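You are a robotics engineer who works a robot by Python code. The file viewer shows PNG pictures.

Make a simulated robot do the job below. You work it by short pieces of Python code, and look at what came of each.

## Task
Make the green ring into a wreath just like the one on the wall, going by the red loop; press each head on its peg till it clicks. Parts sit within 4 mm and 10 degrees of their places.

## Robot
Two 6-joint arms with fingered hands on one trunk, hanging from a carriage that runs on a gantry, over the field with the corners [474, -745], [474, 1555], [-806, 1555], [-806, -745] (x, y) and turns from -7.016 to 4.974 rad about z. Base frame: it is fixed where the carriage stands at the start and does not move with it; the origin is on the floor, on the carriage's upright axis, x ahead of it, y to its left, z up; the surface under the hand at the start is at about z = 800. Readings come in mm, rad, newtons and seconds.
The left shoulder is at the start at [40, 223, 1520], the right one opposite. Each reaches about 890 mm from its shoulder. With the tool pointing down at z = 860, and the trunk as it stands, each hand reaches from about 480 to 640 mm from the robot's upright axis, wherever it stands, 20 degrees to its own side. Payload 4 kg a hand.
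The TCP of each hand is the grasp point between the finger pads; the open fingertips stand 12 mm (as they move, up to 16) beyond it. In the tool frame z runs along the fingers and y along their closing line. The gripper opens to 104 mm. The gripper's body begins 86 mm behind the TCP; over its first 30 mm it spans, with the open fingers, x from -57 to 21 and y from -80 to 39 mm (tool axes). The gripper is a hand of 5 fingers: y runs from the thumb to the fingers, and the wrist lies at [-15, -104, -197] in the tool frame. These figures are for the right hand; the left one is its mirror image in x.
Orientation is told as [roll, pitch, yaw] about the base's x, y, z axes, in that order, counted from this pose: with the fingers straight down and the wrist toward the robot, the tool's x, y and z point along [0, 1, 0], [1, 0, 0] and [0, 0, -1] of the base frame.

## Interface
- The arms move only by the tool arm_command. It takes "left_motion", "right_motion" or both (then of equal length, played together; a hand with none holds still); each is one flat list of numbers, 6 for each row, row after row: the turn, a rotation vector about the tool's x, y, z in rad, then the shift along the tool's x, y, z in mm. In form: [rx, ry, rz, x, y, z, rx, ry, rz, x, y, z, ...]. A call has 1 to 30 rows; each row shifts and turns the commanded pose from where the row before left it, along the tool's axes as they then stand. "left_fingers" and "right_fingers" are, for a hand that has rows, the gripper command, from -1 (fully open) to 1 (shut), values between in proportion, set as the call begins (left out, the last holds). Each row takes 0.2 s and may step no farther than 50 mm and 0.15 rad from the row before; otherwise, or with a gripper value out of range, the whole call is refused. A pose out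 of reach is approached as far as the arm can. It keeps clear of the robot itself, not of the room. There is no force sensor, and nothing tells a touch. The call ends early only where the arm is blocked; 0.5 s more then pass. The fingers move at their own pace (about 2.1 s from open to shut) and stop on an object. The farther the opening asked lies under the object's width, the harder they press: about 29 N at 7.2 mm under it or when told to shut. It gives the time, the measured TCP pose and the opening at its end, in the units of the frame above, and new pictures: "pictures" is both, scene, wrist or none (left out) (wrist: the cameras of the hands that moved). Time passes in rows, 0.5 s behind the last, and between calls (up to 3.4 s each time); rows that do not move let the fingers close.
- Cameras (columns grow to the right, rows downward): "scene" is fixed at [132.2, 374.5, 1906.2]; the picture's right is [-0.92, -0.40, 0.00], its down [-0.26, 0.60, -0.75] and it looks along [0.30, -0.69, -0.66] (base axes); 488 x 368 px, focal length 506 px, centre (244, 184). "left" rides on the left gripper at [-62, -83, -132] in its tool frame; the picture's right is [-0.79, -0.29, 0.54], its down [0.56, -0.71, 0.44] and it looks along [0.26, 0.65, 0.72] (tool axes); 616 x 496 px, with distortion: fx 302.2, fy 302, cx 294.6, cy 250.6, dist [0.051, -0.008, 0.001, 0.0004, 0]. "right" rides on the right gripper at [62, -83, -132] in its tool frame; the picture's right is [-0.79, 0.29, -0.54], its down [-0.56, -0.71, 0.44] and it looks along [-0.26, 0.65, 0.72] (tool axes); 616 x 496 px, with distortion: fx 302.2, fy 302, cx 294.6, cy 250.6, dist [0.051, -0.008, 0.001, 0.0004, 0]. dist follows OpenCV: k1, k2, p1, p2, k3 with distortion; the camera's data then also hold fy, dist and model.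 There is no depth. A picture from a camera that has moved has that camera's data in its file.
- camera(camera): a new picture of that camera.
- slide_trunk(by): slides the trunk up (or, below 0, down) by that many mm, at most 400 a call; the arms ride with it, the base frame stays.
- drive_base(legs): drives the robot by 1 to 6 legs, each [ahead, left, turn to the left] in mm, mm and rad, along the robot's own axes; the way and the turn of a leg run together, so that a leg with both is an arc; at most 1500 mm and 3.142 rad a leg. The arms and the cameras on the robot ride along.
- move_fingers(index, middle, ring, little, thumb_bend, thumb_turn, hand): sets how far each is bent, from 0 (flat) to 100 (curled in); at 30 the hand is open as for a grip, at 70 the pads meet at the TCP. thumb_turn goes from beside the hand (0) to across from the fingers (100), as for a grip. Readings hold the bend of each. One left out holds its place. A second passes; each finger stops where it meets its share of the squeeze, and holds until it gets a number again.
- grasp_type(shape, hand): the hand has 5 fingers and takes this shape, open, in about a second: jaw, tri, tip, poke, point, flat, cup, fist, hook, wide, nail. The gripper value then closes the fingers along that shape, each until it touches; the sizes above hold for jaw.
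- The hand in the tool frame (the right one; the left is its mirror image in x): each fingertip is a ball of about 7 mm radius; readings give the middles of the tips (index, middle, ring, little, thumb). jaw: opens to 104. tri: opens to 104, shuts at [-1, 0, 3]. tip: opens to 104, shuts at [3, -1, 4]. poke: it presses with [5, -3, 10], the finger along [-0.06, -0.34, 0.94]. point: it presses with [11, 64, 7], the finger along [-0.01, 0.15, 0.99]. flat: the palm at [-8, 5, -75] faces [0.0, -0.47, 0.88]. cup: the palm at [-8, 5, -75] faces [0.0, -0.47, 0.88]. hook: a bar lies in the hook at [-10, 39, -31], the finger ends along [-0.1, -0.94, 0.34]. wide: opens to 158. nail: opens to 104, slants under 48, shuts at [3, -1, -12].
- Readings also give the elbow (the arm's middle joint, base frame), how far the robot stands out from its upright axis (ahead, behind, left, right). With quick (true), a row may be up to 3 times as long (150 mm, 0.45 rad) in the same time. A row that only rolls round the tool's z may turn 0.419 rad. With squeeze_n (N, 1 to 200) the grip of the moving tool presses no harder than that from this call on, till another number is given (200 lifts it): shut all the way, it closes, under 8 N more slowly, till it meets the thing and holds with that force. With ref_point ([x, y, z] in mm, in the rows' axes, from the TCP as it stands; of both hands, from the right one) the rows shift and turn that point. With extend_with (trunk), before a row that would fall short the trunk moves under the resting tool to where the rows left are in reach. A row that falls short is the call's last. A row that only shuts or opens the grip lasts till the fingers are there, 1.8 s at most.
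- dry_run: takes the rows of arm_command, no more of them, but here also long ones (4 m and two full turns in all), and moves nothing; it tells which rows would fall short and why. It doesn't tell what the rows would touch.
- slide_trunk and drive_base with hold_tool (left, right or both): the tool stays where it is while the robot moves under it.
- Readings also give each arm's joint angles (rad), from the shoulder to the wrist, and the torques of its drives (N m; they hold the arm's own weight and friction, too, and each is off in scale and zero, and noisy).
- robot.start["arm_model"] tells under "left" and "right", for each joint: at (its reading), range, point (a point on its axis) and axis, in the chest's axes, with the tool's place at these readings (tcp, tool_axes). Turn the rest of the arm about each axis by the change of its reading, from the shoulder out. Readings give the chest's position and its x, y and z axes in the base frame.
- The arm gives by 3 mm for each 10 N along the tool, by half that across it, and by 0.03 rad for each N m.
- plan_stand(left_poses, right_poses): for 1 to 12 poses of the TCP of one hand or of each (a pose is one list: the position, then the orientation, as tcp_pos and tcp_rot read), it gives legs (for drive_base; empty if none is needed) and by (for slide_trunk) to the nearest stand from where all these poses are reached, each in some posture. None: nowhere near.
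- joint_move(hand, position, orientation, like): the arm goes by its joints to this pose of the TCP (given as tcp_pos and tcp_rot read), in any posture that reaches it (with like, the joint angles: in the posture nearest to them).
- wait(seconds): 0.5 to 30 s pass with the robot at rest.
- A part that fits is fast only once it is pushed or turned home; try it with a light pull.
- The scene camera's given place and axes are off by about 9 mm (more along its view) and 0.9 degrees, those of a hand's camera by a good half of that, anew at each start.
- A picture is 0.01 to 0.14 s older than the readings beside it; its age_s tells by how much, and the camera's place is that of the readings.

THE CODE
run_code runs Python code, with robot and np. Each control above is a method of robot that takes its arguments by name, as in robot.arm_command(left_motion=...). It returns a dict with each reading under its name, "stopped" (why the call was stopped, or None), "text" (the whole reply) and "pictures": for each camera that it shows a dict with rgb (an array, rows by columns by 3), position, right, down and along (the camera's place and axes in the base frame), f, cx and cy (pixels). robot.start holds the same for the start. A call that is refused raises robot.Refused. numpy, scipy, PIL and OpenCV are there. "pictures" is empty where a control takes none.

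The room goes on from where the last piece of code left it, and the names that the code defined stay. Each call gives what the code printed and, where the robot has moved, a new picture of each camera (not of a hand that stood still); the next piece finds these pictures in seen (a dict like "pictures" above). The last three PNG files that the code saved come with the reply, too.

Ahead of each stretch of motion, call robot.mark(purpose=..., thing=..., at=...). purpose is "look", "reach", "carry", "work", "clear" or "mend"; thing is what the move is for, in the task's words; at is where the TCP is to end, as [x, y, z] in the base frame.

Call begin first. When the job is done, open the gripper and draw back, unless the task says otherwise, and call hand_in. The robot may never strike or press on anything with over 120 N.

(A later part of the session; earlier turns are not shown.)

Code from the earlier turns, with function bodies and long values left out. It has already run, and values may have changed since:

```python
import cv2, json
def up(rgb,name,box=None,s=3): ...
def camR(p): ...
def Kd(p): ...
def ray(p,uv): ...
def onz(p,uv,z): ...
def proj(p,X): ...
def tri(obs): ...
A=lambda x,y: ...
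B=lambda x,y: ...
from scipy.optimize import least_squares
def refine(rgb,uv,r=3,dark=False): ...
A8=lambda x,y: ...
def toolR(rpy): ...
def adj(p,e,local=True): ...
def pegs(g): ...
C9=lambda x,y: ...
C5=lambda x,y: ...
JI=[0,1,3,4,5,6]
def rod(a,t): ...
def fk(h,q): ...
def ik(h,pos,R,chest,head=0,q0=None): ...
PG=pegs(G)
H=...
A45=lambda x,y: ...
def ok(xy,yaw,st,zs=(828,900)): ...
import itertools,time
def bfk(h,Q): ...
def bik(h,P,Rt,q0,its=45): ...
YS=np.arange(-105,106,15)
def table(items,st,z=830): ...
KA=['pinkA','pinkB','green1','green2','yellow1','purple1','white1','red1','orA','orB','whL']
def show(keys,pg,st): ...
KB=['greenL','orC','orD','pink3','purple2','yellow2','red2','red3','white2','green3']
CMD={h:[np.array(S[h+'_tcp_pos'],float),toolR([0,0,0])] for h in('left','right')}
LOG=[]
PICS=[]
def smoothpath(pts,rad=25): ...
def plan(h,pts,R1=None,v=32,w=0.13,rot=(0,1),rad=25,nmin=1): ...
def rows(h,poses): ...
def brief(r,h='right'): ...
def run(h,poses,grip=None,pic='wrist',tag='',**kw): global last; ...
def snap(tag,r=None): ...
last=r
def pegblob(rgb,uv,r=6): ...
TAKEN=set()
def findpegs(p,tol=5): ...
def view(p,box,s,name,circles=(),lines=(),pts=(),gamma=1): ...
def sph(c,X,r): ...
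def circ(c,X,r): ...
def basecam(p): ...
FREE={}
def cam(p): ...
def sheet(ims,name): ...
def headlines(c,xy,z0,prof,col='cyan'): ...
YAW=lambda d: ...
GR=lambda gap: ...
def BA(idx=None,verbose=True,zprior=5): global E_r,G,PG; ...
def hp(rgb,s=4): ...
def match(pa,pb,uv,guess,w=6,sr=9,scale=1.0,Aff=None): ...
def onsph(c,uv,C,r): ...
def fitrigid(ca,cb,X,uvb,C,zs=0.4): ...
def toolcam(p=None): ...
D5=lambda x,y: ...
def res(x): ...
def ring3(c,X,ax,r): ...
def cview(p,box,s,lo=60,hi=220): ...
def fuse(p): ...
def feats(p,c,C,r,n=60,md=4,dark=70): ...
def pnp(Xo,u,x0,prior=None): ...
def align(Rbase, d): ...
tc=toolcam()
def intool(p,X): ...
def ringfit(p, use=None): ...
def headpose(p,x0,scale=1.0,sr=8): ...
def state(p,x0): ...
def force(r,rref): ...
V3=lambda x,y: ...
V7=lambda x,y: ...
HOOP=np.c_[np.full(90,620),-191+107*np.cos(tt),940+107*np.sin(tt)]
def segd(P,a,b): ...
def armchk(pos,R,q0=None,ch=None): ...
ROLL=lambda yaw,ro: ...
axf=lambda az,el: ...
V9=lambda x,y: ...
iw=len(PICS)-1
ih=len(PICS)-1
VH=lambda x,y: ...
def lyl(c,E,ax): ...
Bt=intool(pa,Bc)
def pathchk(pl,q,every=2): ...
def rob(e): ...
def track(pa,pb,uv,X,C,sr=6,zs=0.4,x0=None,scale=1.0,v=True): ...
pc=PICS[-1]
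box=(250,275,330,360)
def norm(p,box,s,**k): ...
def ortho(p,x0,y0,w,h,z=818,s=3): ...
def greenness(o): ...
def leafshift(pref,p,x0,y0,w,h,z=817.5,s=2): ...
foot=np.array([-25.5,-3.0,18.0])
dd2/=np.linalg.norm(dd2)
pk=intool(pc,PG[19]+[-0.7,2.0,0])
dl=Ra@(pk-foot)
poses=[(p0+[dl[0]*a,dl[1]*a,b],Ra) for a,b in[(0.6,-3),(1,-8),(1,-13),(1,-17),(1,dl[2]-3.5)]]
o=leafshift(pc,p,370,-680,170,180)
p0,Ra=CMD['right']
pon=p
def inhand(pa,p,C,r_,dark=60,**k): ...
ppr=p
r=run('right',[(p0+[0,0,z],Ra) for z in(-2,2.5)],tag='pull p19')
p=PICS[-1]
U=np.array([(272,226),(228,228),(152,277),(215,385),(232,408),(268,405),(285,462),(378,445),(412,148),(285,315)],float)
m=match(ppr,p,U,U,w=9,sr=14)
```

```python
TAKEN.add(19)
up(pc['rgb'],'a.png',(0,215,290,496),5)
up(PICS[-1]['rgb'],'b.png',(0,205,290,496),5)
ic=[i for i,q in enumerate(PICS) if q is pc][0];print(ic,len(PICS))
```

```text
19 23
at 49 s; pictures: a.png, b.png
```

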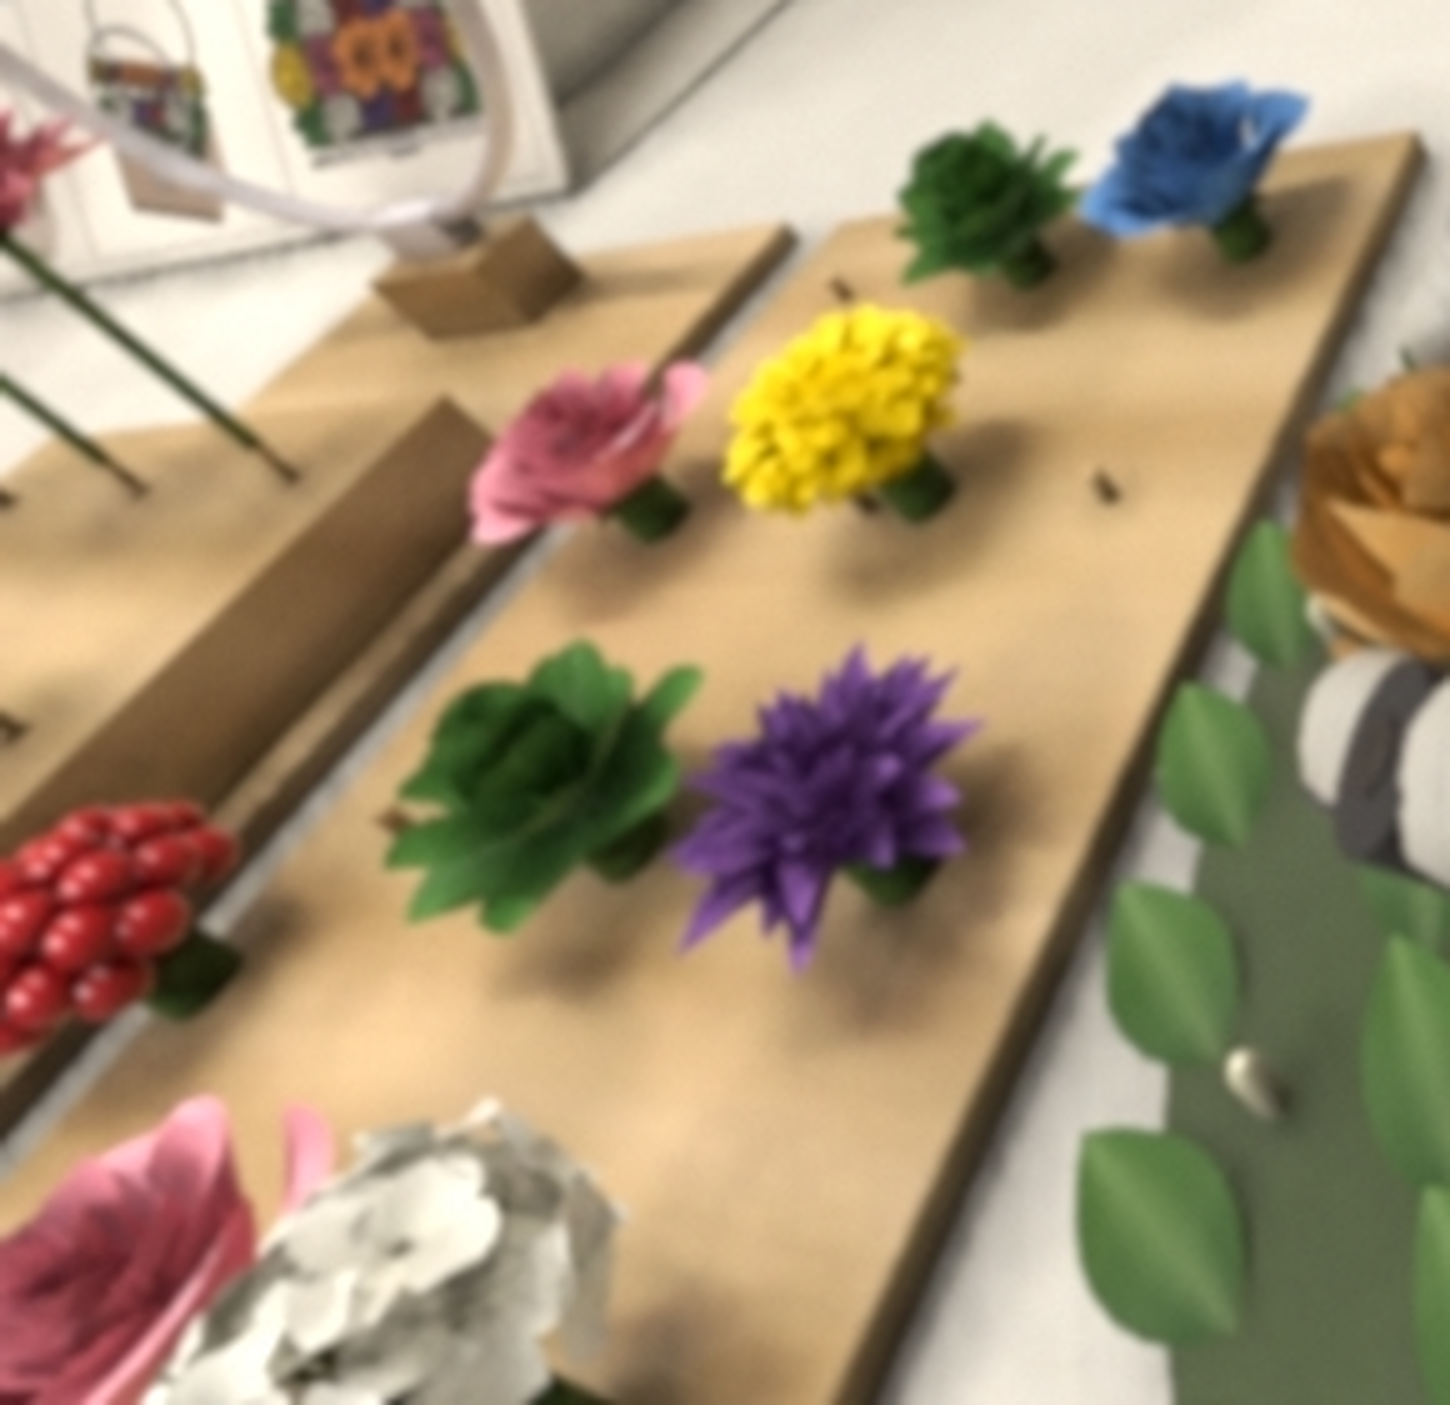

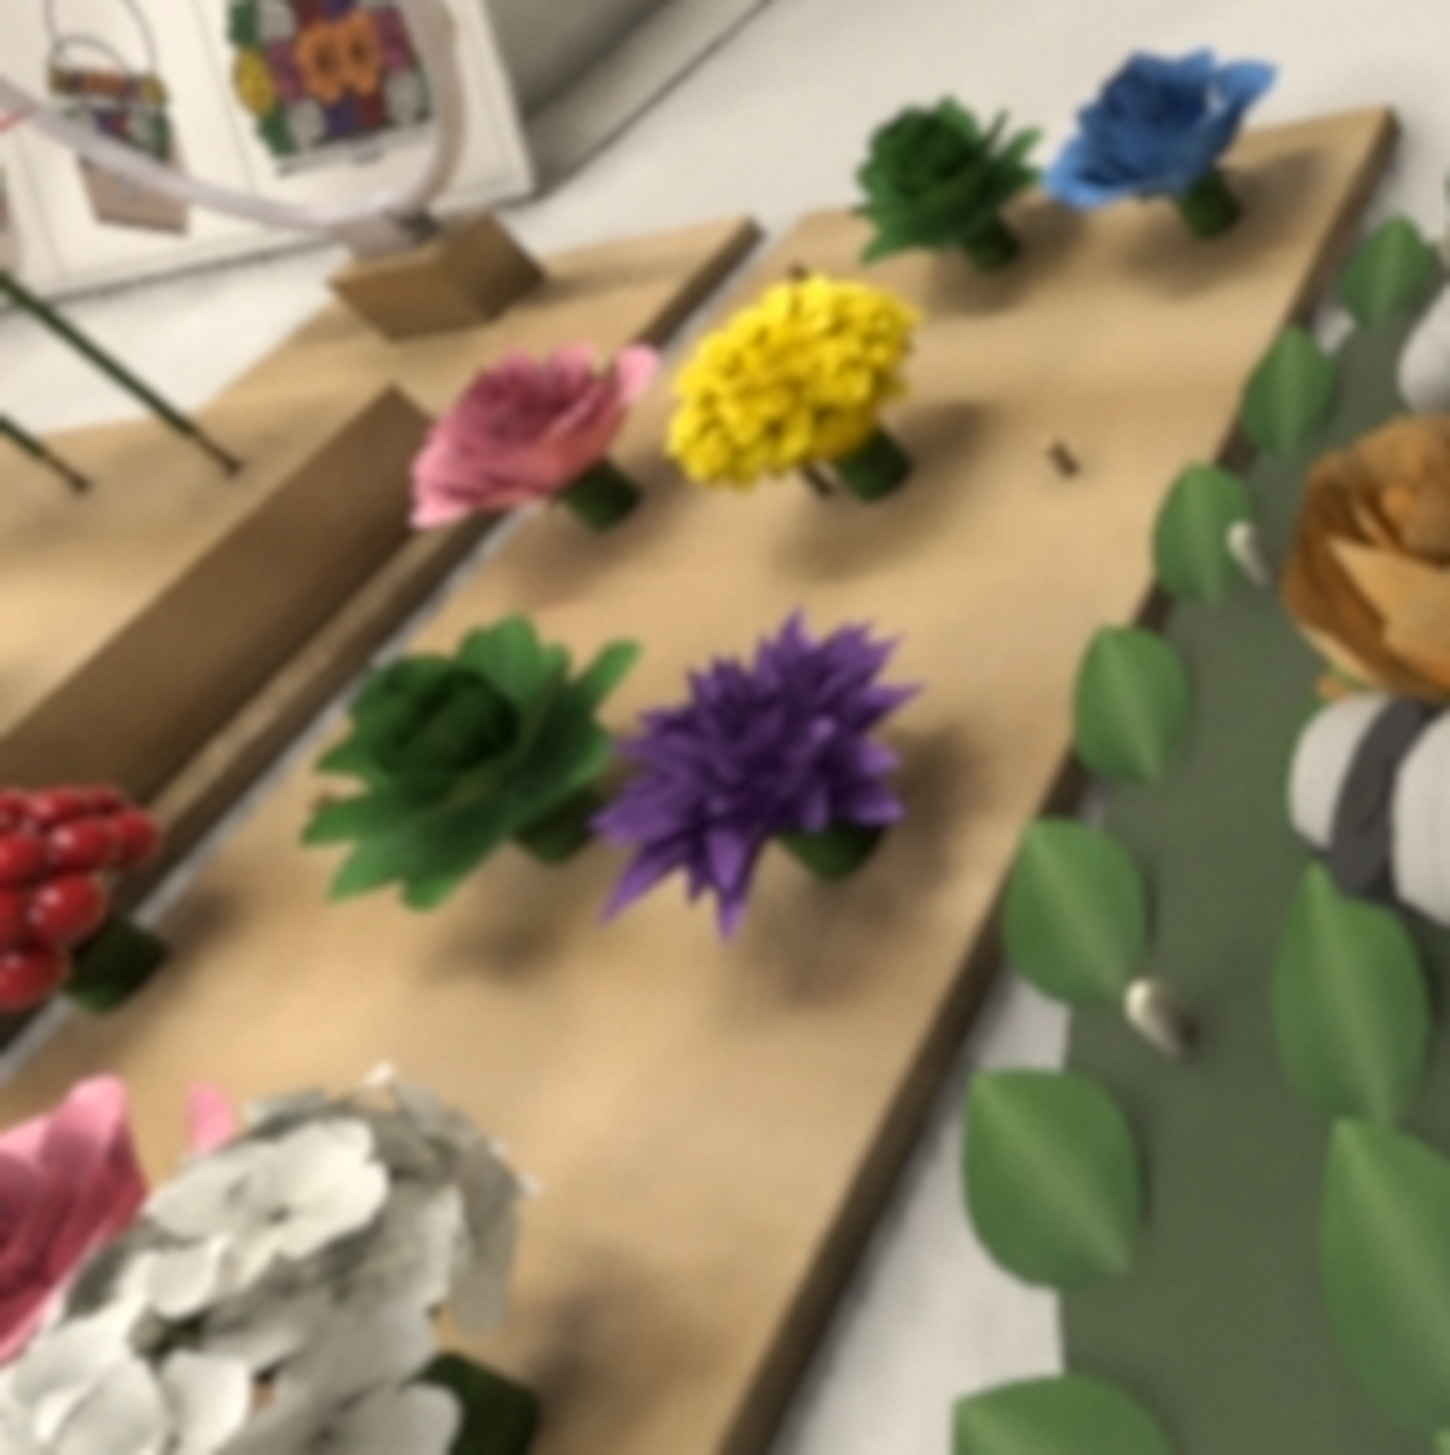

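```python
PA_=lambda x,y:np.array([x/5-.5,215+y/5-.5]);PB_=lambda x,y:np.array([x/5-.5,205+y/5-.5])
for q in PICS[9:]:q['pegs_']=q.pop('pegs',{})   # the ring has been touched since
FREE['pinA']=[(0,refine(PICS[0]['rgb'],B(530,624),3,True)),(1,refine(PICS[1]['rgb'],B(18,676),3,True)),(19,refine(pc['rgb'],PA_(1106,488),3,True)),(22,refine(PICS[22]['rgb'],PB_(1062,460),3,True))]
FREE['pinB']=[(0,refine(PICS[0]['rgb'],B(406,418),3,True)),(19,refine(pc['rgb'],PA_(842,290),3,True))]
FREE['corner']=[(0,B(641,541)),(1,B(285,551)),(2,B(326,373)),(7,np.array([120.3,175.8])),(19,PA_(1417,132)),(22,PB_(1390,106))]
FREE['sockE']=[(3,V3(950,357)),(7,V7(307,622)),(iw,V9(497,612)),(ih,VH(404,452))]
BA(idx=[0,1,2,3,7,8,iw,ih,19,22]);tc=toolcam()
for k_ in FREE:print(k_,tri([(cam(PICS[j]),u) for j,u in FREE[k_]])[1])
obs={'blue':((1240,243),(1210,218),(596,522)),'green1':((1028,270),(993,254),(508,466)),'pinkA':((660,522),(611,509),(333,460)),'yellow1':((925,499),(880,479),(471,548)),'green2':((630,855),(565,836),(357,638)),'purple1':((900,878),(843,851),(475,709)),'red1':((203,990),(127,982),(123,568))}
for k_,(a_,b_,s_) in obs.items():
    def res(x):return np.r_[proj(cam(pc),x[:3])[0]-PA_(*a_),proj(cam(PICS[22]),x[:3])[0]-PB_(*b_),proj(cam(PICS[0]),x[:3]+[0,0,26])[0]-B(*s_)]
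    f=least_squares(res,[500,-400,803]);print(k_,f.x,f.fun)
```

```text
cost 23.3 n 191 mount dt(tool) [ 0.6 -0.3 -3. ] sd [0.7 0.7 1.1] rot deg [-0.2, 0.12, -0.79] ring [ 494.1 -684.8  824.   142.7   97.6] 0.03 sd [1.  0.7 0.8]
   pinA [ 530.2 -474.2  811. ]
   pinB [ 601.9 -348.1  811.1]
   corner [ 638.8 -504.3  807. ]
   sockE [ 810.2 -418.3  805.9]
pinA [array([0. , 0.2]), array([-0.2, -0.3]), array([ 0.2, -0.2]), array([-0.1,  0.2])]
pinB [array([-0.,  0.]), array([ 0., -0.])]
corner [array([-0. ,  0.4]), array([0.2, 0.1]), array([0.4, 0.2]), array([-0.1, -1.8]), array([0. , 0.1]), array([0.1, 0.2])]
sockE [array([-0.1,  0.4]), array([0. , 0.1]), array([ 0. , -0.4]), array([ 0.1, -0. ])]
blue [ 603.9 -470.5  808.7] [ 0.3 -0.2 -0.3  0.1 -0.1  0.1]
green1 [ 600.3 -410.8  810.4] [ 0.1  0.7 -0.3  0.5  1.1 -1. ]
pinkA [ 530.3 -345.9  809. ] [ 0.1 -0.5 -0.  -0.2 -0.5  0.6]
yellow1 [ 532.9 -423.7  808.7] [ 0.1 -0.4 -0.1 -0.3 -0.7  0.8]
green2 [ 456.5 -410.4  808.7] [ 0.   0.2 -0.   0.5  0.5 -0.9]
purple1 [ 456.3 -473.5  808.8] [ 0.4 -0.  -0.4  0.4  0.3 -0.5]
red1 [ 428.3 -325.3  808.2] [ 0.  -0.1 -0.  -0.1 -0.1  0.2]
at 49 s; pictures: none, as the robot has not moved
```

```python
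ZT,ZB,ZR=800.5,807.0,818.5
H.update({'green1':(601.5,-410.3),'pinkA':(530.6,-345.6),'yellow1':(533.2,-423.5),'green2':(456.8,-410.2),'purple1':(456.6,-473.2),'red1':(428.5,-325.0)})
for k_,s_,h_ in[('pinkB',(247,755),26),('white1',(391,828),31)]:H[k_]=tuple(onz(cam(PICS[0]),B(*s_),ZB+h_)[0,:2]);print(k_,H[k_])
H['orA']=tuple(onz(cam(PICS[0]),B(162,933),ZT+29)[0,:2]);print(H['orA'])
def hview(p,xy,z0,prof,size=380,rad=36,gamma=1):
    c=cam(p);X=np.r_[xy,z0+22];u=proj(c,X)[0];w=int(302*rad/((X-c['position'])@c['along']));b=(int(u[0])-w,int(u[1])-w,int(u[0])+w,int(u[1])+w)
    cols=['cyan','lime','red','blue','magenta','white']
    return view(p,b,size/(2*w),None,lines=[(circ(c,[*xy,z0+dz],r_),cols[i]) for i,(dz,r_) in enumerate(prof)],gamma=gamma)
pr={'pinkA':[(0,6),(22,22),(32,22)],'yellow1':[(0,6),(22,21),(32,21)],'green2':[(0,6),(22,22),(32,22)],'purple1':[(0,6),(22,21),(32,21)],'red1':[(0,6),(22,18),(32,18)]}
sheet([hview(PICS[19],H[k_],ZB,v) for k_,v in pr.items()],'a.png');sheet([hview(PICS[0],H[k_],ZB,v) for k_,v in pr.items()],'b.png')
```

```text
pinkB (np.float64(387.25029034911245), np.float64(-408.8412609454607))
white1 (np.float64(387.24490227085073), np.float64(-472.5043199439767))
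(np.float64(321.8607054352415), np.float64(-427.67653371990195))
at 49 s; pictures: a.png, b.png
```

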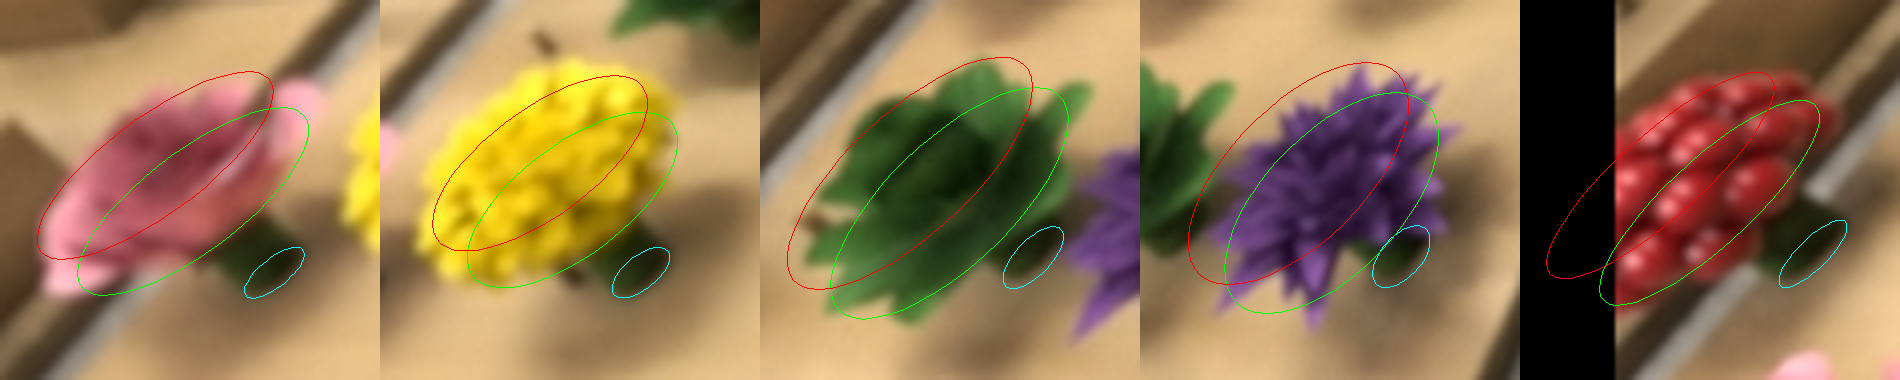

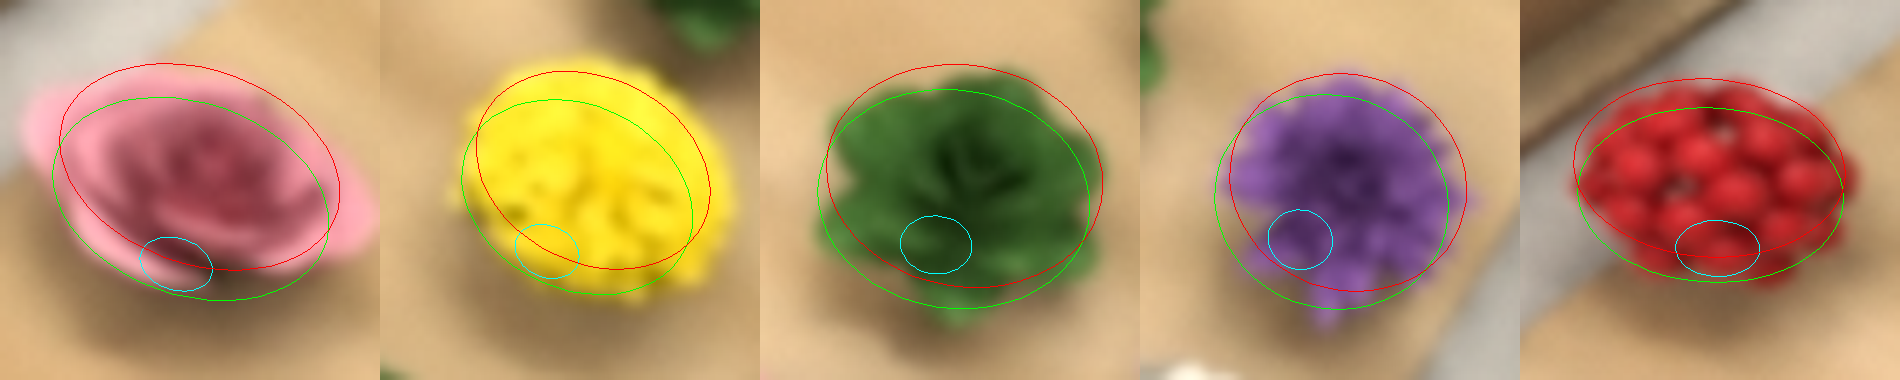

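```python
TY={'pink':(25,25,9),'yellow':(23,27,13),'green':(23,23,10),'purple':(22,20.5,9),'red':(19.5,24,11),'white':(23.5,29.5,16.5),'orange':(18,28,15),'blue':(25,25,9)}  # radius, height of the widest part, half height
def typ(k):
    for t_,pre in[('pink','pink'),('yellow','yel'),('green','green'),('purple','pur'),('red','red'),('white','wh'),('orange','or'),('blue','blue')]:
        if k.startswith(pre):return t_
WANT='white green pink white purple green yellow pink white green purple pink yellow green red orange red orange red orange orange'.split()
H['blue1']=(603.9,-470.5);H['blue2']=(530,-1025)
for k_ in('orB','whL'):H.pop(k_)
Z0=lambda k:ZT if k in('orA','orC','orD','greenL') else ZB
def handpts(half):
    o=[]
    def seg(a,b,ra,rb):
        for t in np.linspace(0,1,6):o.append([*(np.array(a)*(1-t)+np.array(b)*t),ra*(1-t)+rb*t])
    for x_ in(8,-10):
        seg((x_,half-1,4),(x_,half+13,-12),7,8.5);seg((x_,half+13,-12),(x_,half+22,-33),8.5,9)
    seg((0,-half-1,3),(0,-half-8,-20),8,10);seg((0,-half-8,-20),(0,-half-16,-53),10,13);seg((-30,12,-26),(-30,-17,-42),9,9);seg((-50,10,-36),(-45,-15,-48),9,9)
    return np.array(o)
uu,vv=np.meshgrid(np.linspace(0,2*np.pi,36,endpoint=False),np.linspace(-0.8,np.pi/2,10));US=np.c_[(np.cos(uu)*np.cos(vv)).ravel(),(np.sin(uu)*np.cos(vv)).ravel(),np.sin(vv).ravel()]
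def clearance(xy,z0,t_,yaw,others,extra):
    r_,zc,_=TY[t_];hpt=handpts(r_+7+extra);W=hpt[:,:3]@YAW(yaw).T+[xy[0],xy[1],z0+zc+5];best=99
    for oxy,oz,ot in others:
        if np.hypot(oxy[0]-xy[0],oxy[1]-xy[1])>110:continue
        a,zc2,b=TY[ot];Cn=np.array([oxy[0],oxy[1],oz+zc2]);Sf=Cn+US*[a,a,b]
        dist=np.linalg.norm(W[:,None]-Sf[None],axis=2).min(1);ins=np.linalg.norm((W-Cn)/[a,a,b],axis=1)<1
        best=min(best,(np.where(ins,-dist,dist)-hpt[:,3]).min())
    return best
def planlist(seq,st,done):
    left=dict(H);done=set(done)
    print('%10s'%'',' '.join('%6d'%y for y in YS))
    for k_,pg in seq:
        xy=left.pop(k_);t_=typ(k_);assert WANT[pg]==t_
        T,_=table([xy,PG[pg,:2]],st,838)
        c1=[clearance(xy,Z0(k_),t_,y,[(v,Z0(n_),typ(n_)) for n_,v in left.items()],7) for y in YS]
        c2=[clearance(PG[pg,:2],ZR,t_,y,[(PG[i,:2],ZR,WANT[i]) for i in done],4) for y in YS];done.add(pg)
        for nm,tt_,cc in((k_,T[0],c1),('-> %d'%pg,T[1],c2)):print('%10s'%nm,' '.join('%3d/%2d'%(a,min(b,30)) if a>0 and b>=0 else ('     .' if a==0 else '     x') for a,b in zip(tt_,cc)))
seqA=[('red1',18),('orA',20),('green2',9),('white1',8),('purple1',10),('pinkA',11),('yellow1',12),('green1',13),('pinkB',7)]
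planlist(seqA,(151,-150,1386,0),TAKEN)
```

```text
-105    -90    -75    -60    -45    -30    -15      0     15     30     45     60     75     90    105
      red1      .      .      .      .      .      .      .      .  87/29  83/30  79/27  77/24  76/25  77/25  76/23
     -> 18  89/30  89/30  88/30  87/30  73/30  56/30  39/30  29/25  26/18  16/16  32/16  51/16  57/22  60/30  62/26
       orA      .      .      .  64/ 7  57/ 3  57/ 4  70/ 2      x      x      x  66/ 0  62/ 7  62/16  64/18  66/20
     -> 20 107/28 106/30 103/30  98/22  94/18  91/19  85/18  75/21  67/28  66/30  72/26  73/28  67/30  60/30  52/30
    green2      x      .      .      x  74/ 7  75/ 3  83/ 0      x  85/ 1  80/ 8  77/15  77/ 6      x      x      x
      -> 9  91/ 0      x      x      x      x      x  46/ 2  35/11  33/14  26/16  22/21  39/16  55/ 7      x      x
    white1      x      x      x  79/ 4  75/13  75/ 9  81/ 6  87/ 7  80/ 5  71/ 8  64/ 7      x      x      x      x
      -> 8  80/ 1  81/ 6  81/13  75/19  58/10  36/ 2      x      .      .      .      .      .      .  51/ 1  55/ 6
   purple1 108/30 100/30  93/30  86/24  82/21  83/23  88/28  88/20  82/13  75/12  71/11  73/15  79/24  84/30  86/21
     -> 10 101/ 1  98/ 6      x      x      x      x      x      x  65/ 3      x      x  59/ 2  70/ 9  73/13  75/ 4
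     pinkA      .      .      .      .      .      .      .  88/23  92/27  90/30  89/27  89/16  92/ 8  96/ 5  98/ 7
     -> 11      x      x      x  93/ 8  90/ 9  89/11  90/ 6  85/ 0      x  67/ 1      x      x      x      x  81/ 7
   yellow1 115/30 107/30  97/21  89/13  83/10  82/11  88/ 4  92/ 2  90/ 3  86/ 2  85/ 6  88/14  93/23  99/26  99/28
     -> 12      x      x      x      x  93/ 2      x      x      x  78/ 4  74/12  77/10  84/ 1      x      x      x
    green1      x      x      x      x      x  84/ 9  88/15  93/17  95/20  93/21  94/11  98/ 1      x      x      x
     -> 13  99/ 3      x      x      x      x      x  88/ 0      x      x      x  76/ 1  69/11  58/11  43/ 2      x
     pinkB      .      .      .      .  65/30  67/30  80/30  88/30  82/30  75/30  71/30  69/30  70/30  73/30  75/30
      -> 7      x      x      x  61/ 4  42/13  19/23      .      .   9/26      .      .      .      x      x      x
at 49 s; pictures: none, as the robot has not moved
```

```python
YS=np.arange(-110,111,5)
HK=[k for k in H if not k.startswith('blue')]
def pretab():
    global CP,CG
    CP={k:{n:np.array([clearance(H[k],Z0(k),typ(k),y,[(H[n],Z0(n),typ(n))],6) for y in YS]) for n in H if n!=k and np.hypot(*(np.array(H[n])-H[k]))<105} for k in HK if k in H}
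    CG={i:{j:np.array([clearance(PG[i,:2],ZR,WANT[i],y,[(PG[j,:2],ZR,WANT[j])],3.5) for y in YS]) for j in range(21) if j!=i and np.linalg.norm(PG[i]-PG[j])<105} for i in range(21)}
t=time.time();pretab()
WALLY=-1078
def wallc(k):
    hpt=np.r_[handpts(TY[typ(k)][0]+13),[[-50,25,-80,12],[-50,-40,-120,12],[10,35,-85,12],[-15,-104,-197,55],[62,-83,-132,28]]]
    return np.array([((hpt[:,:3]@YAW(y).T)[:,1]+H[k][1]-hpt[:,3]).min()-WALLY for y in YS])
WC={k:wallc(k) for k in HK}
def svtab(st):
    ks=[k for k in HK if k in H];T,_=table([H[k] for k in ks]+[PG[i,:2] for i in range(21)],st,840);T2,_=table([H[k] for k in ks]+[PG[i,:2] for i in range(21)],st,900);T=np.minimum(T,T2)
    return dict(zip(ks+list(range(21)),T))
SVA=svtab((151,-150,1386,0));print(time.time()-t)
DY=np.abs(YS[:,None]-YS[None])/30.
def evalseq(seq,nA,SVB,done0,y0=0,xy0=(473,-590),detail=False,SA=None):
    SA=SVA if SA is None else SA
    left=set(H);done=set(done0);V=np.abs(YS-y0)/30.;bp=[];pos=np.array(xy0);L=0;info=[]
    for n,(k,pg) in enumerate(seq):
        left.discard(k)
        for it,cc,sv,xy in((k,[c for m,c in CP[k].items() if m in left]+[WC[k]],(SA if n<=nA else SVB)[k],H[k]),(pg,[c for m,c in CG[pg].items() if m in done],(SA if n<nA else SVB)[pg],PG[pg,:2])):
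            c=np.min(cc+[np.full(len(YS),30.)],0);pen=np.clip(9-c,0,None)**2/5+np.clip(60-sv,0,None)**2/120+(sv==0)*100
            M=V[:,None]+DY;bp.append(M.argmin(0));V=M.min(0)+pen;L+=np.hypot(*(pos-xy))/100;pos=np.array(xy)
            if detail:info.append((it,c,sv))
        done.add(pg)
    if not detail:return V.min()+L
    j=V.argmin();out=[]
    for b,(it,c,sv) in zip(bp[::-1],info[::-1]):out.append((it,int(YS[j]),int(c[j]),int(sv[j])));j=b[j]
    return V.min()+L,out[::-1]
def anneal(seq,nA,SVB,done0,its=5000,T0=4,seed=0,**kw):
    rng=np.random.default_rng(seed);cur=list(seq);c=evalseq(cur,nA,SVB,done0,**kw);best=(c,cur)
    for it in range(its):
        s=list(cur);i,j=rng.integers(len(s),size=2);u=rng.random()
        if u<0.35:
            js=[m for m in range(len(s)) if m!=i and typ(s[m][0])==typ(s[i][0])]
            if not js:continue
            j=js[rng.integers(len(js))];s[i],s[j]=(s[i][0],s[j][1]),(s[j][0],s[i][1])
        elif (i<=nA)!=(j<=nA):continue
        elif u<0.7:s.insert(j,s.pop(i))
        else:s[i],s[j]=s[j],s[i]
        c2=evalseq(s,nA,SVB,done0,**kw)
        if c2<c or rng.random()<np.exp((c-c2)/(T0*(1-it/its)**2+0.05)):cur,c=s,c2
        if c<best[0]:best=(c,cur)
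    return best
seqB=[('red3',16),('orD',17),('red2',14),('orC',15),('greenL',1),('pink3',2),('purple2',4),('white2',3),('green3',5),('yellow2',6)]
SVB=svtab((150,-440,1386,0))
b=anneal(seqA+seqB,8,SVB,TAKEN,12000);print(time.time()-t)
c,o=evalseq(b[1],8,SVB,TAKEN,detail=True);print(c)
for a_,b_ in zip(o[::2],o[1::2]):print(a_,b_)
```

```text
9.466989755630493
27.77401852607727
245.30203284810136
('pinkA', 0, 23, 84) (11, -20, 13, 74)
('green1', -25, 12, 85) (9, -55, 30, 56)
('green2', 30, 8, 64) (13, 25, 11, 74)
('yellow1', 25, 25, 76) (12, 25, 9, 73)
('red1', 25, 30, 68) (18, -110, 7, 65)
('purple1', -110, 10, 101) (10, -95, 7, 87)
('white1', -55, 7, 77) (8, -85, 8, 46)
('orA', -35, 13, 56) (20, -45, 7, 89)
('pinkB', -25, 30, 71) (7, -35, 20, 64)
('orD', -110, 30, 38) (17, -110, 14, 92)
('red3', -110, 30, 64) (16, -110, 30, 103)
('purple2', -110, 19, 76) (4, -110, 9, 103)
('white2', -60, -16, 46) (3, -60, 30, 96)
('yellow2', -40, 10, 82) (6, -25, 10, 70)
('red2', -25, 14, 67) (14, -25, 8, 83)
('greenL', -25, 30, 80) (1, 5, 8, 95)
('orC', 0, 30, 64) (15, -5, 9, 86)
('pink3', -70, 30, 102) (2, -75, 11, 103)
('green3', -75, 29, 67) (5, -75, 9, 86)
at 49 s; pictures: none, as the robot has not moved
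```

```python
WC['white2']=np.where(np.abs(YS+10)<=25,30.,np.minimum(WC['white2'],0));DY=np.abs(YS[:,None]-YS[None])/20.
t=time.time();R_=[]
for sd_ in range(4):
    b=anneal(seqA+seqB,8,SVB,TAKEN,11000,T0=10,seed=sd_);R_.append(b);print(sd_,b[0],time.time()-t)
b=min(R_,key=lambda z:z[0]);c,o=evalseq(b[1],8,SVB,TAKEN,detail=True);print(c)
for a_,b_ in zip(o[::2],o[1::2]):print(a_,b_)
```

```text
0 251.6072716101894 14.685292959213257
1 252.3332004647272 29.844804286956787
2 253.94250703833737 46.04131627082825
3 253.72124823328744 61.2421133518219
251.6072716101894
('green2', 30, 8, 64) (13, 25, 11, 74)
('pinkA', 25, 30, 80) (11, 25, 7, 63)
('red1', 25, 30, 68) (14, -30, 11, 83)
('green1', -30, 9, 84) (9, -55, 30, 56)
('white1', -55, 7, 77) (8, -85, 8, 46)
('yellow1', -90, 30, 105) (12, -90, 12, 106)
('purple1', -90, 30, 94) (10, -90, 6, 86)
('orA', -35, 13, 56) (20, -45, 7, 89)
('pinkB', -25, 30, 71) (7, -35, 20, 64)
('orC', -35, 30, 83) (15, -35, 30, 88)
('red2', -35, 11, 73) (16, -35, 30, 83)
('white2', -35, 8, 0) (3, -45, 10, 92)
('pink3', -85, 20, 104) (2, -85, 12, 106)
('purple2', -110, 19, 76) (4, -110, 9, 103)
('orD', -110, 30, 38) (17, -110, 14, 92)
('green3', -110, 22, 75) (5, -95, 9, 91)
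('red3', -95, 30, 63) (18, 60, 5, 57)
('greenL', 10, 30, 68) (1, 10, 10, 95)
('yellow2', 10, 30, 64) (6, 10, 8, 50)
at 49 s; pictures: none, as the robot has not moved
```

```python
def score(SV,items):
    return sum(np.minimum(SV[k][(YS>=-75)&(YS<=60)],65).mean() for k in items)/len(items)
t=time.time();oA=[];oB=[]
iA=['pinkA','pinkB','green1','green2','yellow1','purple1','white1','red1','orA',8,9,10,11,12,13,18,20,14]
iB=KB+[1,2,3,4,5,6,7,14,15,16,17]
def svtab1(st,items):
    T,_=table([H[k] if isinstance(k,str) else PG[k,:2] for k in items],st,850);return dict(zip(items,T))
for st in itertools.product((20,85,150),(-100,-150,-200),(1386,),(0,)):oA.append((round(score(svtab1(st,iA),iA),1),st))
for st in itertools.product((60,105,150),(-340,-390,-440),(1386,),(0,-0.2)):oB.append((round(score(svtab1(st,iB),iB),1),st))
print(sorted(oA)[::-1]);print(sorted(oB)[::-1],time.time()-t)
YS_=YS;YS=np.arange(-105,106,15);show(KA[:9],[8,9,10,11,12,13,18,20,14],sorted(oA)[-1][1]);show(KB,[1,2,3,4,5,6,7,8,14,15,16,17,18],sorted(oB)[-1][1]);YS=YS_
```

```text
[(np.float64(60.4), (20, -150, 1386, 0)), (np.float64(59.0), (85, -100, 1386, 0)), (np.float64(59.0), (20, -100, 1386, 0)), (np.float64(57.7), (85, -150, 1386, 0)), (np.float64(55.2), (20, -200, 1386, 0)), (np.float64(54.7), (150, -100, 1386, 0)), (np.float64(53.6), (85, -200, 1386, 0)), (np.float64(53.4), (150, -150, 1386, 0)), (np.float64(48.1), (150, -200, 1386, 0))]
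[(np.float64(57.0), (150, -390, 1386, -0.2)), (np.float64(56.7), (105, -440, 1386, 0)), (np.float64(55.9), (150, -440, 1386, -0.2)), (np.float64(55.4), (150, -440, 1386, 0)), (np.float64(55.0), (60, -440, 1386, 0)), (np.float64(54.9), (105, -390, 1386, -0.2)), (np.float64(54.4), (150, -390, 1386, 0)), (np.float64(54.0), (105, -440, 1386, -0.2)), (np.float64(53.6), (105, -390, 1386, 0)), (np.float64(53.1), (150, -340, 1386, -0.2)), (np.float64(52.7), (60, -390, 1386, 0)), (np.float64(52.2), (60, -440, 1386, -0.2)), (np.float64(51.7), (60, -390, 1386, -0.2)), (np.float64(51.2), (105, -340, 1386, -0.2)), (np.float64(48.9), (150, -340, 1386, 0)), (np.float64(48.9), (105, -340, 1386, 0)), (np.float64(48.6), (60, -340, 1386, 0)), (np.float64(47.8), (60, -340, 1386, -0.2))] 6.658334016799927
(20, -150, 1386, 0)
         -105  -90  -75  -60  -45  -30  -15    0   15   30   45   60   75   90  105
   pinkA   65   79   89   89   82   78   79   87   95   99  101  102   95   80   62
   pinkB  114  105   95   86   79   79   85   91   90   87   85   87   92   97   99
  green1    .   42   66   78   80   78   81   87   91   91   82   63   33    .    .
  green2  102  105  100   91   84   82   86   92   94   92   93   97  103  101   91
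 yellow1   74   87   94   92   86   84   87   92   95   95   96   93   81   65   45
 purple1  106  107  101   94   89   88   91   93   90   87   89   94   95   87   78
  white1  114  106   98   90   85   85   89   91   86   81   80   85   92   95   93
    red1    .    .    .    .    .    .    .   85   93   94   94   95   98  103  107
     orA  108   99   89   81   75   76   84   90   85   80   76   77   81   85   88
       8  101  100   98   96   88   77   66   54   45   47   60   65   62   59   55
       9  108  105  100   96   92   88   83   74   64   60   67   75   74   70   66
      10  109  108  102   96   92   91   90   85   77   74   78   83   79   72   64
      11   94  102  101   96   92   90   90   88   83   82   83   78   67   52   33
      12   58   77   89   91   89   87   87   85   81   77   66   46    .    .    .
      13    .   23   56   72   78   80   78   71   60   39    .    .    .    .    .
      18  104  105  102   97   92   85   76   65   58   60   67   66   59   51   41
      20   49   72   86   90   88   86   82   77   72   63   45    .    .    .    .
      14    .    .   39   59   71   70   59   45    9    .    .    .    .    .    .
(150, -390, 1386, -0.2)
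         -105  -90  -75  -60  -45  -30  -15    0   15   30   45   60   75   90  105
  greenL    .    .    .    .    .    .    .    .    .    .    .    .    .    .    .
     orC    .    .    .    .   22   27    .    .    .    .    .    .    .    .    .
     orD   93   93   93   79   63   47   37   28   27   45   59   58   58   57   56
   pink3   67   83   89   88   87   86   85   81   76   65   44    .    .    .    .
 purple2   15   52   70   79   79   73   64   52   24    .    .    .    .    .    .
 yellow2   98  101   98   94   91   89   85   80   77   77   71   58   39    4    .
    red2   90   97   97   93   88   83   76   71   68   61   45    7    .    .    .
    red3  103  101   97   92   85   77   66   55   52   60   69   68   65   61   57
  white2   94  100   97   88   77   66   58   55   55   44   17    .    .    .    .
  green3  104  103   99   94   88   80   70   62   63   67   64   55   43   27    0
       1   66   81   87   84   80   80   86   93   97   98   95   82   62   37    .
       2   81   91   92   88   84   86   91   94   94   94   90   78   60   37    .
       3   99  101   96   91   88   90   92   91   89   90   91   83   70   55   38
       4  109  103   97   91   89   91   91   86   82   83   89   90   83   75   67
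       5  108  100   93   89   87   89   90   83   77   75   80   90   90   87   84
       6  103   95   87   82   81   86   90   84   76   71   73   79   85   87   88
       7   97   88   79   72   72   79   89   85   78   73   72   75   79   82   82
       8    .    .    .    .    .    .   86   88   82   77   75   75   76   77   76
      14   85   92   91   84   78   79   86   94   98   99  102  103   93   78   62
      15  100  101   95   88   85   87   92   94   93   94   97   97   87   75   62
      16  110  101   93   87   86   89   92   89   85   84   87   95   97   92   87
      17  103   94   85   78   77   83   90   87   82   78   79   82   87   91   91
      18    .    .    .    .    .    .   84   89   86   82   80   81   83   84    .
at 49 s; pictures: none, as the robot has not moved
```

```python
SVA=svtab((45,-150,1386,0));SVB=svtab((130,-420,1386,-0.05));SVB['white2']=np.maximum(SVB['white2'],60)
t=time.time();R_=[]
s0=[('orA',20),('red1',18),('white1',8),('green2',9),('purple1',10),('pinkA',11),('yellow1',12),('green1',13),('pinkB',7)]+seqB
for sd_ in range(4):
    b=anneal(s0,8,SVB,TAKEN,11000,T0=6,seed=sd_,xy0=(370,-590));R_.append(b);print(sd_,b[0],time.time()-t)
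b=min(R_,key=lambda z:z[0]);c,o=evalseq(b[1],8,SVB,TAKEN,detail=True);print(c)
for a_,b_ in zip(o[::2],o[1::2]):print(a_,b_)
```

```text
0 104.54749601017261 14.945485591888428
1 102.40662222524384 30.64705538749695
2 103.04449413692087 46.26742935180664
3 103.90423494412127 61.421016693115234
101.99313672925615
('pinkA', 20, 30, 96) (11, 20, 11, 82)
('green2', 35, 11, 80) (9, 75, 28, 58)
('purple1', 75, 24, 87) (10, 75, 10, 74)
('yellow1', 50, 9, 96) (12, 25, 9, 82)
('green1', 15, 20, 95) (13, 15, 10, 73)
('red1', 15, 30, 83) (18, -15, 8, 57)
('white1', -45, 13, 85) (8, -45, 10, 54)
('orA', -45, 19, 74) (20, -45, 7, 93)
('pinkB', -40, 30, 77) (7, -50, 10, 71)
('red3', -70, 8, 65) (16, -70, 30, 93)
('pink3', -70, 20, 99) (2, -70, 30, 99)
('orC', -65, 30, 52) (15, -100, 18, 109)
('purple2', -100, 18, 66) (4, -110, 9, 110)
('orD', -110, 30, 48) (17, -110, 14, 97)
('green3', -45, 9, 65) (5, -55, 8, 84)
('white2', -35, 8, 60) (3, -35, 16, 92)
('red2', -35, 11, 86) (14, -35, 13, 83)
('greenL', -25, 30, 62) (1, 10, 10, 96)
('yellow2', 10, 30, 71) (6, 10, 8, 55)
at 49 s; pictures: none, as the robot has not moved
```

```python
SVA2=SVA;SVA1=svtab((151,-150,1386,0))
def evalseq(seq,stands,done0,y0=0,xy0=(473,-590),detail=False):
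    left=set(H);done=set(done0);V=np.abs(YS-y0)/20.;bp=[];pos=np.array(xy0);L=0;info=[]
    for n,(k,pg) in enumerate(seq):
        left.discard(k)
        for it,cc,sv,xy in((k,[c for m,c in CP[k].items() if m in left]+[WC[k]],stands[2*n][k],H[k]),(pg,[c for m,c in CG[pg].items() if m in done],stands[2*n+1][pg],PG[pg,:2])):
            c=np.min(cc+[np.full(len(YS),30.)],0);pen=np.clip(10-c,0,None)**2/5+np.clip(60-sv,0,None)**2/120+(sv==0)*100
            M=V[:,None]+DY;bp.append(M.argmin(0));V=M.min(0)+pen;L+=np.hypot(*(pos-xy))/100;pos=np.array(xy)
            if detail:info.append((it,c,sv))
        done.add(pg)
    if not detail:return V.min()+L
    j=V.argmin();out=[]
    for b,(it,c,sv) in zip(bp[::-1],info[::-1]):out.append((it,int(YS[j]),int(c[j]),int(sv[j])));j=b[j]
    return V.min()+L,out[::-1]
def anneal(seq,nA,stands,done0,its=5000,T0=4,seed=0,**kw):
    rng=np.random.default_rng(seed);cur=list(seq);c=evalseq(cur,stands,done0,**kw);best=(c,cur)
    for it in range(its):
        s=list(cur);i,j=rng.integers(len(s),size=2);u=rng.random()
        if u<0.35:
            js=[m for m in range(len(s)) if m!=i and typ(s[m][0])==typ(s[i][0])]
            if not js:continue
            j=js[rng.integers(len(js))];s[i],s[j]=(s[i][0],s[j][1]),(s[j][0],s[i][1])
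        elif (i<=nA)!=(j<=nA):continue
        elif u<0.7:s.insert(j,s.pop(i))
        else:s[i],s[j]=s[j],s[i]
        c2=evalseq(s,stands,done0,**kw)
        if c2<c or rng.random()<np.exp((c-c2)/(T0*(1-it/its)**2+0.05)):cur,c=s,c2
        if c<best[0]:best=(c,cur)
    return best
t=time.time();R_=[];sb=b[1]
for sd_,n1 in enumerate((2,4,6,10)):
    stands=[SVA1]*n1+[SVA2]*(17-n1)+[SVB]*21
    bb=anneal(sb,8,stands,TAKEN,11000,T0=4,seed=sd_);R_.append((bb[0],bb[1],n1));print(n1,bb[0],time.time()-t)
c,sb,n1=min(R_,key=lambda z:z[0]);stands=[SVA1]*n1+[SVA2]*(17-n1)+[SVB]*21;c,o=evalseq(sb,stands,TAKEN,detail=True);print(c,n1)
for a_,b_ in zip(o[::2],o[1::2]):print(a_,b_)
```

```text
2 103.7486138923606 15.773262739181519
4 103.6990858257218 30.525106191635132
6 105.0762938976629 45.41359806060791
10 109.34047296398035 59.68392086029053
103.6990858257218 4
('pinkA', 0, 23, 84) (11, 0, 19, 67)
('green1', 45, 11, 88) (13, 45, 18, 76)
('yellow1', 45, 26, 94) (12, 45, 21, 77)
('green2', 45, 15, 80) (9, 75, 28, 58)
('purple1', 75, 30, 87) (10, 75, 10, 74)
('red1', 15, 30, 83) (18, -10, 11, 54)
('white1', -45, 13, 85) (8, -45, 10, 54)
('orA', -45, 19, 74) (20, -45, 7, 93)
('pinkB', -40, 30, 77) (7, -40, 16, 70)
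('orC', -40, 30, 73) (15, -40, 30, 89)
('red2', -35, 11, 86) (16, -35, 30, 86)
('white2', -35, 8, 60) (3, -45, 10, 93)
('pink3', -85, 20, 98) (2, -85, 12, 101)
('purple2', -100, 18, 66) (4, -110, 9, 110)
('orD', -110, 30, 48) (17, -110, 14, 97)
('green3', -110, 22, 87) (5, -90, 12, 94)
('red3', -90, 30, 72) (14, -85, 12, 101)
('greenL', -25, 30, 62) (1, 10, 10, 96)
('yellow2', 10, 30, 71) (6, 10, 8, 55)
at 49 s; pictures: none, as the robot has not moved
```

```python
ST=dict(off=np.array([-1.5,1.2,-0.8]),neutral=p0+[0,0,-3.5],rel=44)
HM=np.zeros((496,616),np.uint8);cv2.fillPoly(HM,[np.array([(283,250),(325,195),(385,160),(450,160),(616,200),(616,496),(545,496),(440,375),(380,428),(290,428),(240,400),(248,350),(300,335)],np.int32)],1)
def go(poses,tag,**k):
    r=run('right',poses,tag=tag,**k)
    if r['stopped']:print('STOPPED',r['stopped'])
    if k.get('pic','wrist')!='none':fuse(PICS[-1])
    return PICS[-1]
def checkpath(pl,minsv=25):
    q=np.array(last['right_joint angles'])[JI];ch=np.array(last['chest position']);hd=np.arctan2(last['chest axes'][0][1],last['chest axes'][0][0]);o=[]
    for P_,R_ in pl:
        q2,e,pts,sv=ik('right',P_,R_,ch,hd,q);o.append((e,sv,abs(q2-q).max(),pts[2,1],min(segd(HOOP,pts[2],pts[3]),segd(HOOP,pts[3],pts[4]))));q=q2
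    o=np.array(o);print('path: rows %d err %.1f sv %.0f dq %.2f elbow y %.0f hoop %.0f'%(len(pl),o[:,0].max(),o[:,1].min(),o[:,2].max(),o[:,3].min(),o[:,4].min()))
    assert o[:,0].max()<1.5 and o[:,1].min()>minsv and o[:,2].max()<0.42
def grasp_pose(k,yaw):
    R=YAW(yaw);r_,zc,_=TY[typ(k)];return np.r_[H[k],Z0(k)+zc+1+3.8]-R@[-1.0,-2.0,0],R
def prof_(k):r_,zc,b=TY[typ(k)];return [(0,6),(zc,r_),(zc+b*0.8,2)]
def release(name):
    p0,R=CMD['right'];robot.mark(purpose='clear',thing=name+' head',at=[float(a) for a in ST['neutral']+ST['off']])
    go([(0.5*(p0+ST['neutral']),R),(ST['neutral'],R)],'down',pic='none')
def reach(k,yaw,via=None,rot=(0.15,0.9),hov=42,first=True,minsv=25,**kw):
    g,R=grasp_pose(k,yaw);p0,Ra=CMD['right'];hv=g+[0,0,hov]-ST['off'];zt=max(hv[2]+12,902)
    dv=np.r_[p0[:2]-hv[:2],0];dv*=min(1,22/np.linalg.norm(dv))
    pl=([(p0.copy(),Ra)] if first else [])+plan('right',([[p0[0],p0[1],zt]] if first else [])+(via or [])+[np.r_[(hv+dv)[:2],zt],hv],R,rot=rot,**kw);checkpath(pl,minsv)
    robot.mark(purpose='reach',thing=typ(k)+' head',at=[float(a) for a in g]);ST.update(k=k,yaw=yaw)
    if first:
        go(pl[:3],'leave',grip=GR(ST['rel']),pic='none') if False else None
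    p=go(pl,'hov '+k,grip=GR(ST['rel']));ST['hov']=p;ST['off']=0.4*ST['off']+0.6*(p['T']-CMD['right'][0])
    sheet([hview(p,H[k],Z0(k),prof_(k),420,38)],'a.png')
ST['rel']=2*25+12
release('orange');reach('pinkA',8,rot=(0.12,0.8),v=28,w=0.085)
```

```text
t 49.4 stop None tcp [ 474.5 -589.6  845.7] meas-cmd [-0.9  2.1 -0.9] drot(deg) [ 0.1  0.1 -0.3] gap 29.4
path: rows 22 err 0.0 sv 24 dq 0.50 elbow y -681 hoop 224
Traceback (most recent call last):
  File "code63", line 31, in <module>
    release('orange');reach('pinkA',8,rot=(0.12,0.8),v=28,w=0.085)
                      ~~~~~^^^^^^^^^^^^^^^^^^^^^^^^^^^^^^^^^^^^^^^
  File "code63", line 24, in reach
    pl=([(p0.copy(),Ra)] if first else [])+plan('right',([[p0[0],p0[1],zt]] if first else [])+(via or [])+[np.r_[(hv+dv)[:2],zt],hv],R,rot=rot,**kw);checkpath(pl,minsv)
                                                                                                                                                     ~~~~~~~~~^^^^^^^^^^
  File "code63", line 14, in checkpath
    assert o[:,0].max()<1.5 and o[:,1].min()>minsv and o[:,2].max()<0.42
           ^^^^^^^^^^^^^^^^^^^^^^^^^^^^^^^^^^^^^^^^^^^^^^^^^^^^^^^^^^^^^
AssertionError
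at 49 s; pictures: scene, right
```

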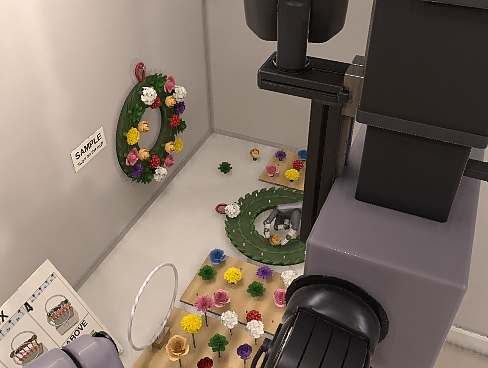

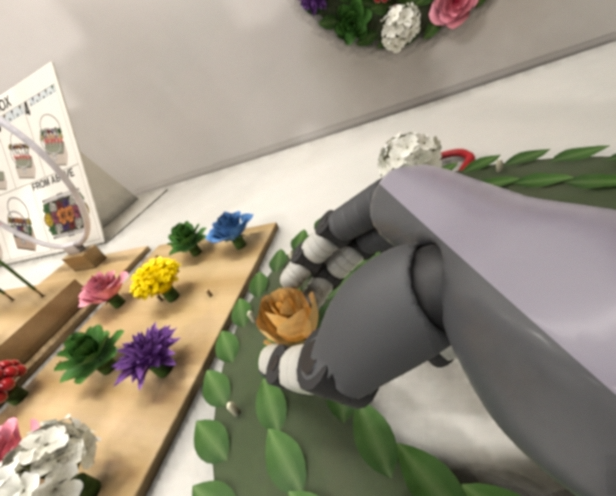

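```python
def reach(k,yaw,via=None,rot=(0.15,0.9),hov=42,first=True,minsv=25,dry=False,zt=902,**kw):
    g,R=grasp_pose(k,yaw);p0,Ra=CMD['right'];hv=g+[0,0,hov]-ST['off'];zt=max(hv[2]+12,zt)
    dv=np.r_[(via[-1] if via else p0)[:2]-hv[:2],0];dv*=min(1,22/np.linalg.norm(dv))
    pl=([(p0.copy(),Ra)] if first else [])+plan('right',([[p0[0],p0[1],zt]] if first else [])+(via or [])+[np.r_[(hv+dv)[:2],zt],hv],R,rot=rot,**kw);checkpath(pl,minsv)
    if dry:return
    robot.mark(purpose='reach',thing=typ(k)+' head',at=[float(a) for a in g]);ST.update(k=k,yaw=yaw)
    p=go(pl,'hov '+k,grip=GR(ST['rel']));ST['hov']=p;ST['off']=0.4*ST['off']+0.6*(p['T']-CMD['right'][0])
    sheet([hview(p,H[k],Z0(k),prof_(k),420,38)],'a.png')
for via,rot in [([np.array([560,-530,912.])],(0.2,0.92)),([np.array([575,-530,912.])],(0.2,0.92)),([np.array([545,-520,912.])],(0.25,0.95)),(None,(0.35,0.97))]:
    try:reach('pinkA',8,via=via,rot=rot,v=28,w=0.085,dry=True,rad=40,zt=912)
    except AssertionError:pass
```

```text
path: rows 21 err 0.0 sv 42 dq 0.33 elbow y -667 hoop 224
path: rows 21 err 0.0 sv 46 dq 0.31 elbow y -665 hoop 224
path: rows 22 err 0.0 sv 40 dq 0.34 elbow y -664 hoop 224
path: rows 24 err 0.0 sv 30 dq 0.44 elbow y -666 hoop 224
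at 49 s; pictures: none, as the robot has not moved
```

```python
reach('pinkA',8,via=[np.array([560,-530,912.])],rot=(0.2,0.92),v=28,w=0.085,rad=40,zt=912)
```

```text
path: rows 21 err 0.0 sv 42 dq 0.33 elbow y -667 hoop 224
t 54.8 stop None tcp [ 533.6 -361.7  901.4] meas-cmd [ -0.3 -16.2  21.8] drot(deg) [ 1.1 -0.2  0.1] gap 63.9
at 55 s; pictures: scene, right, a.png
```

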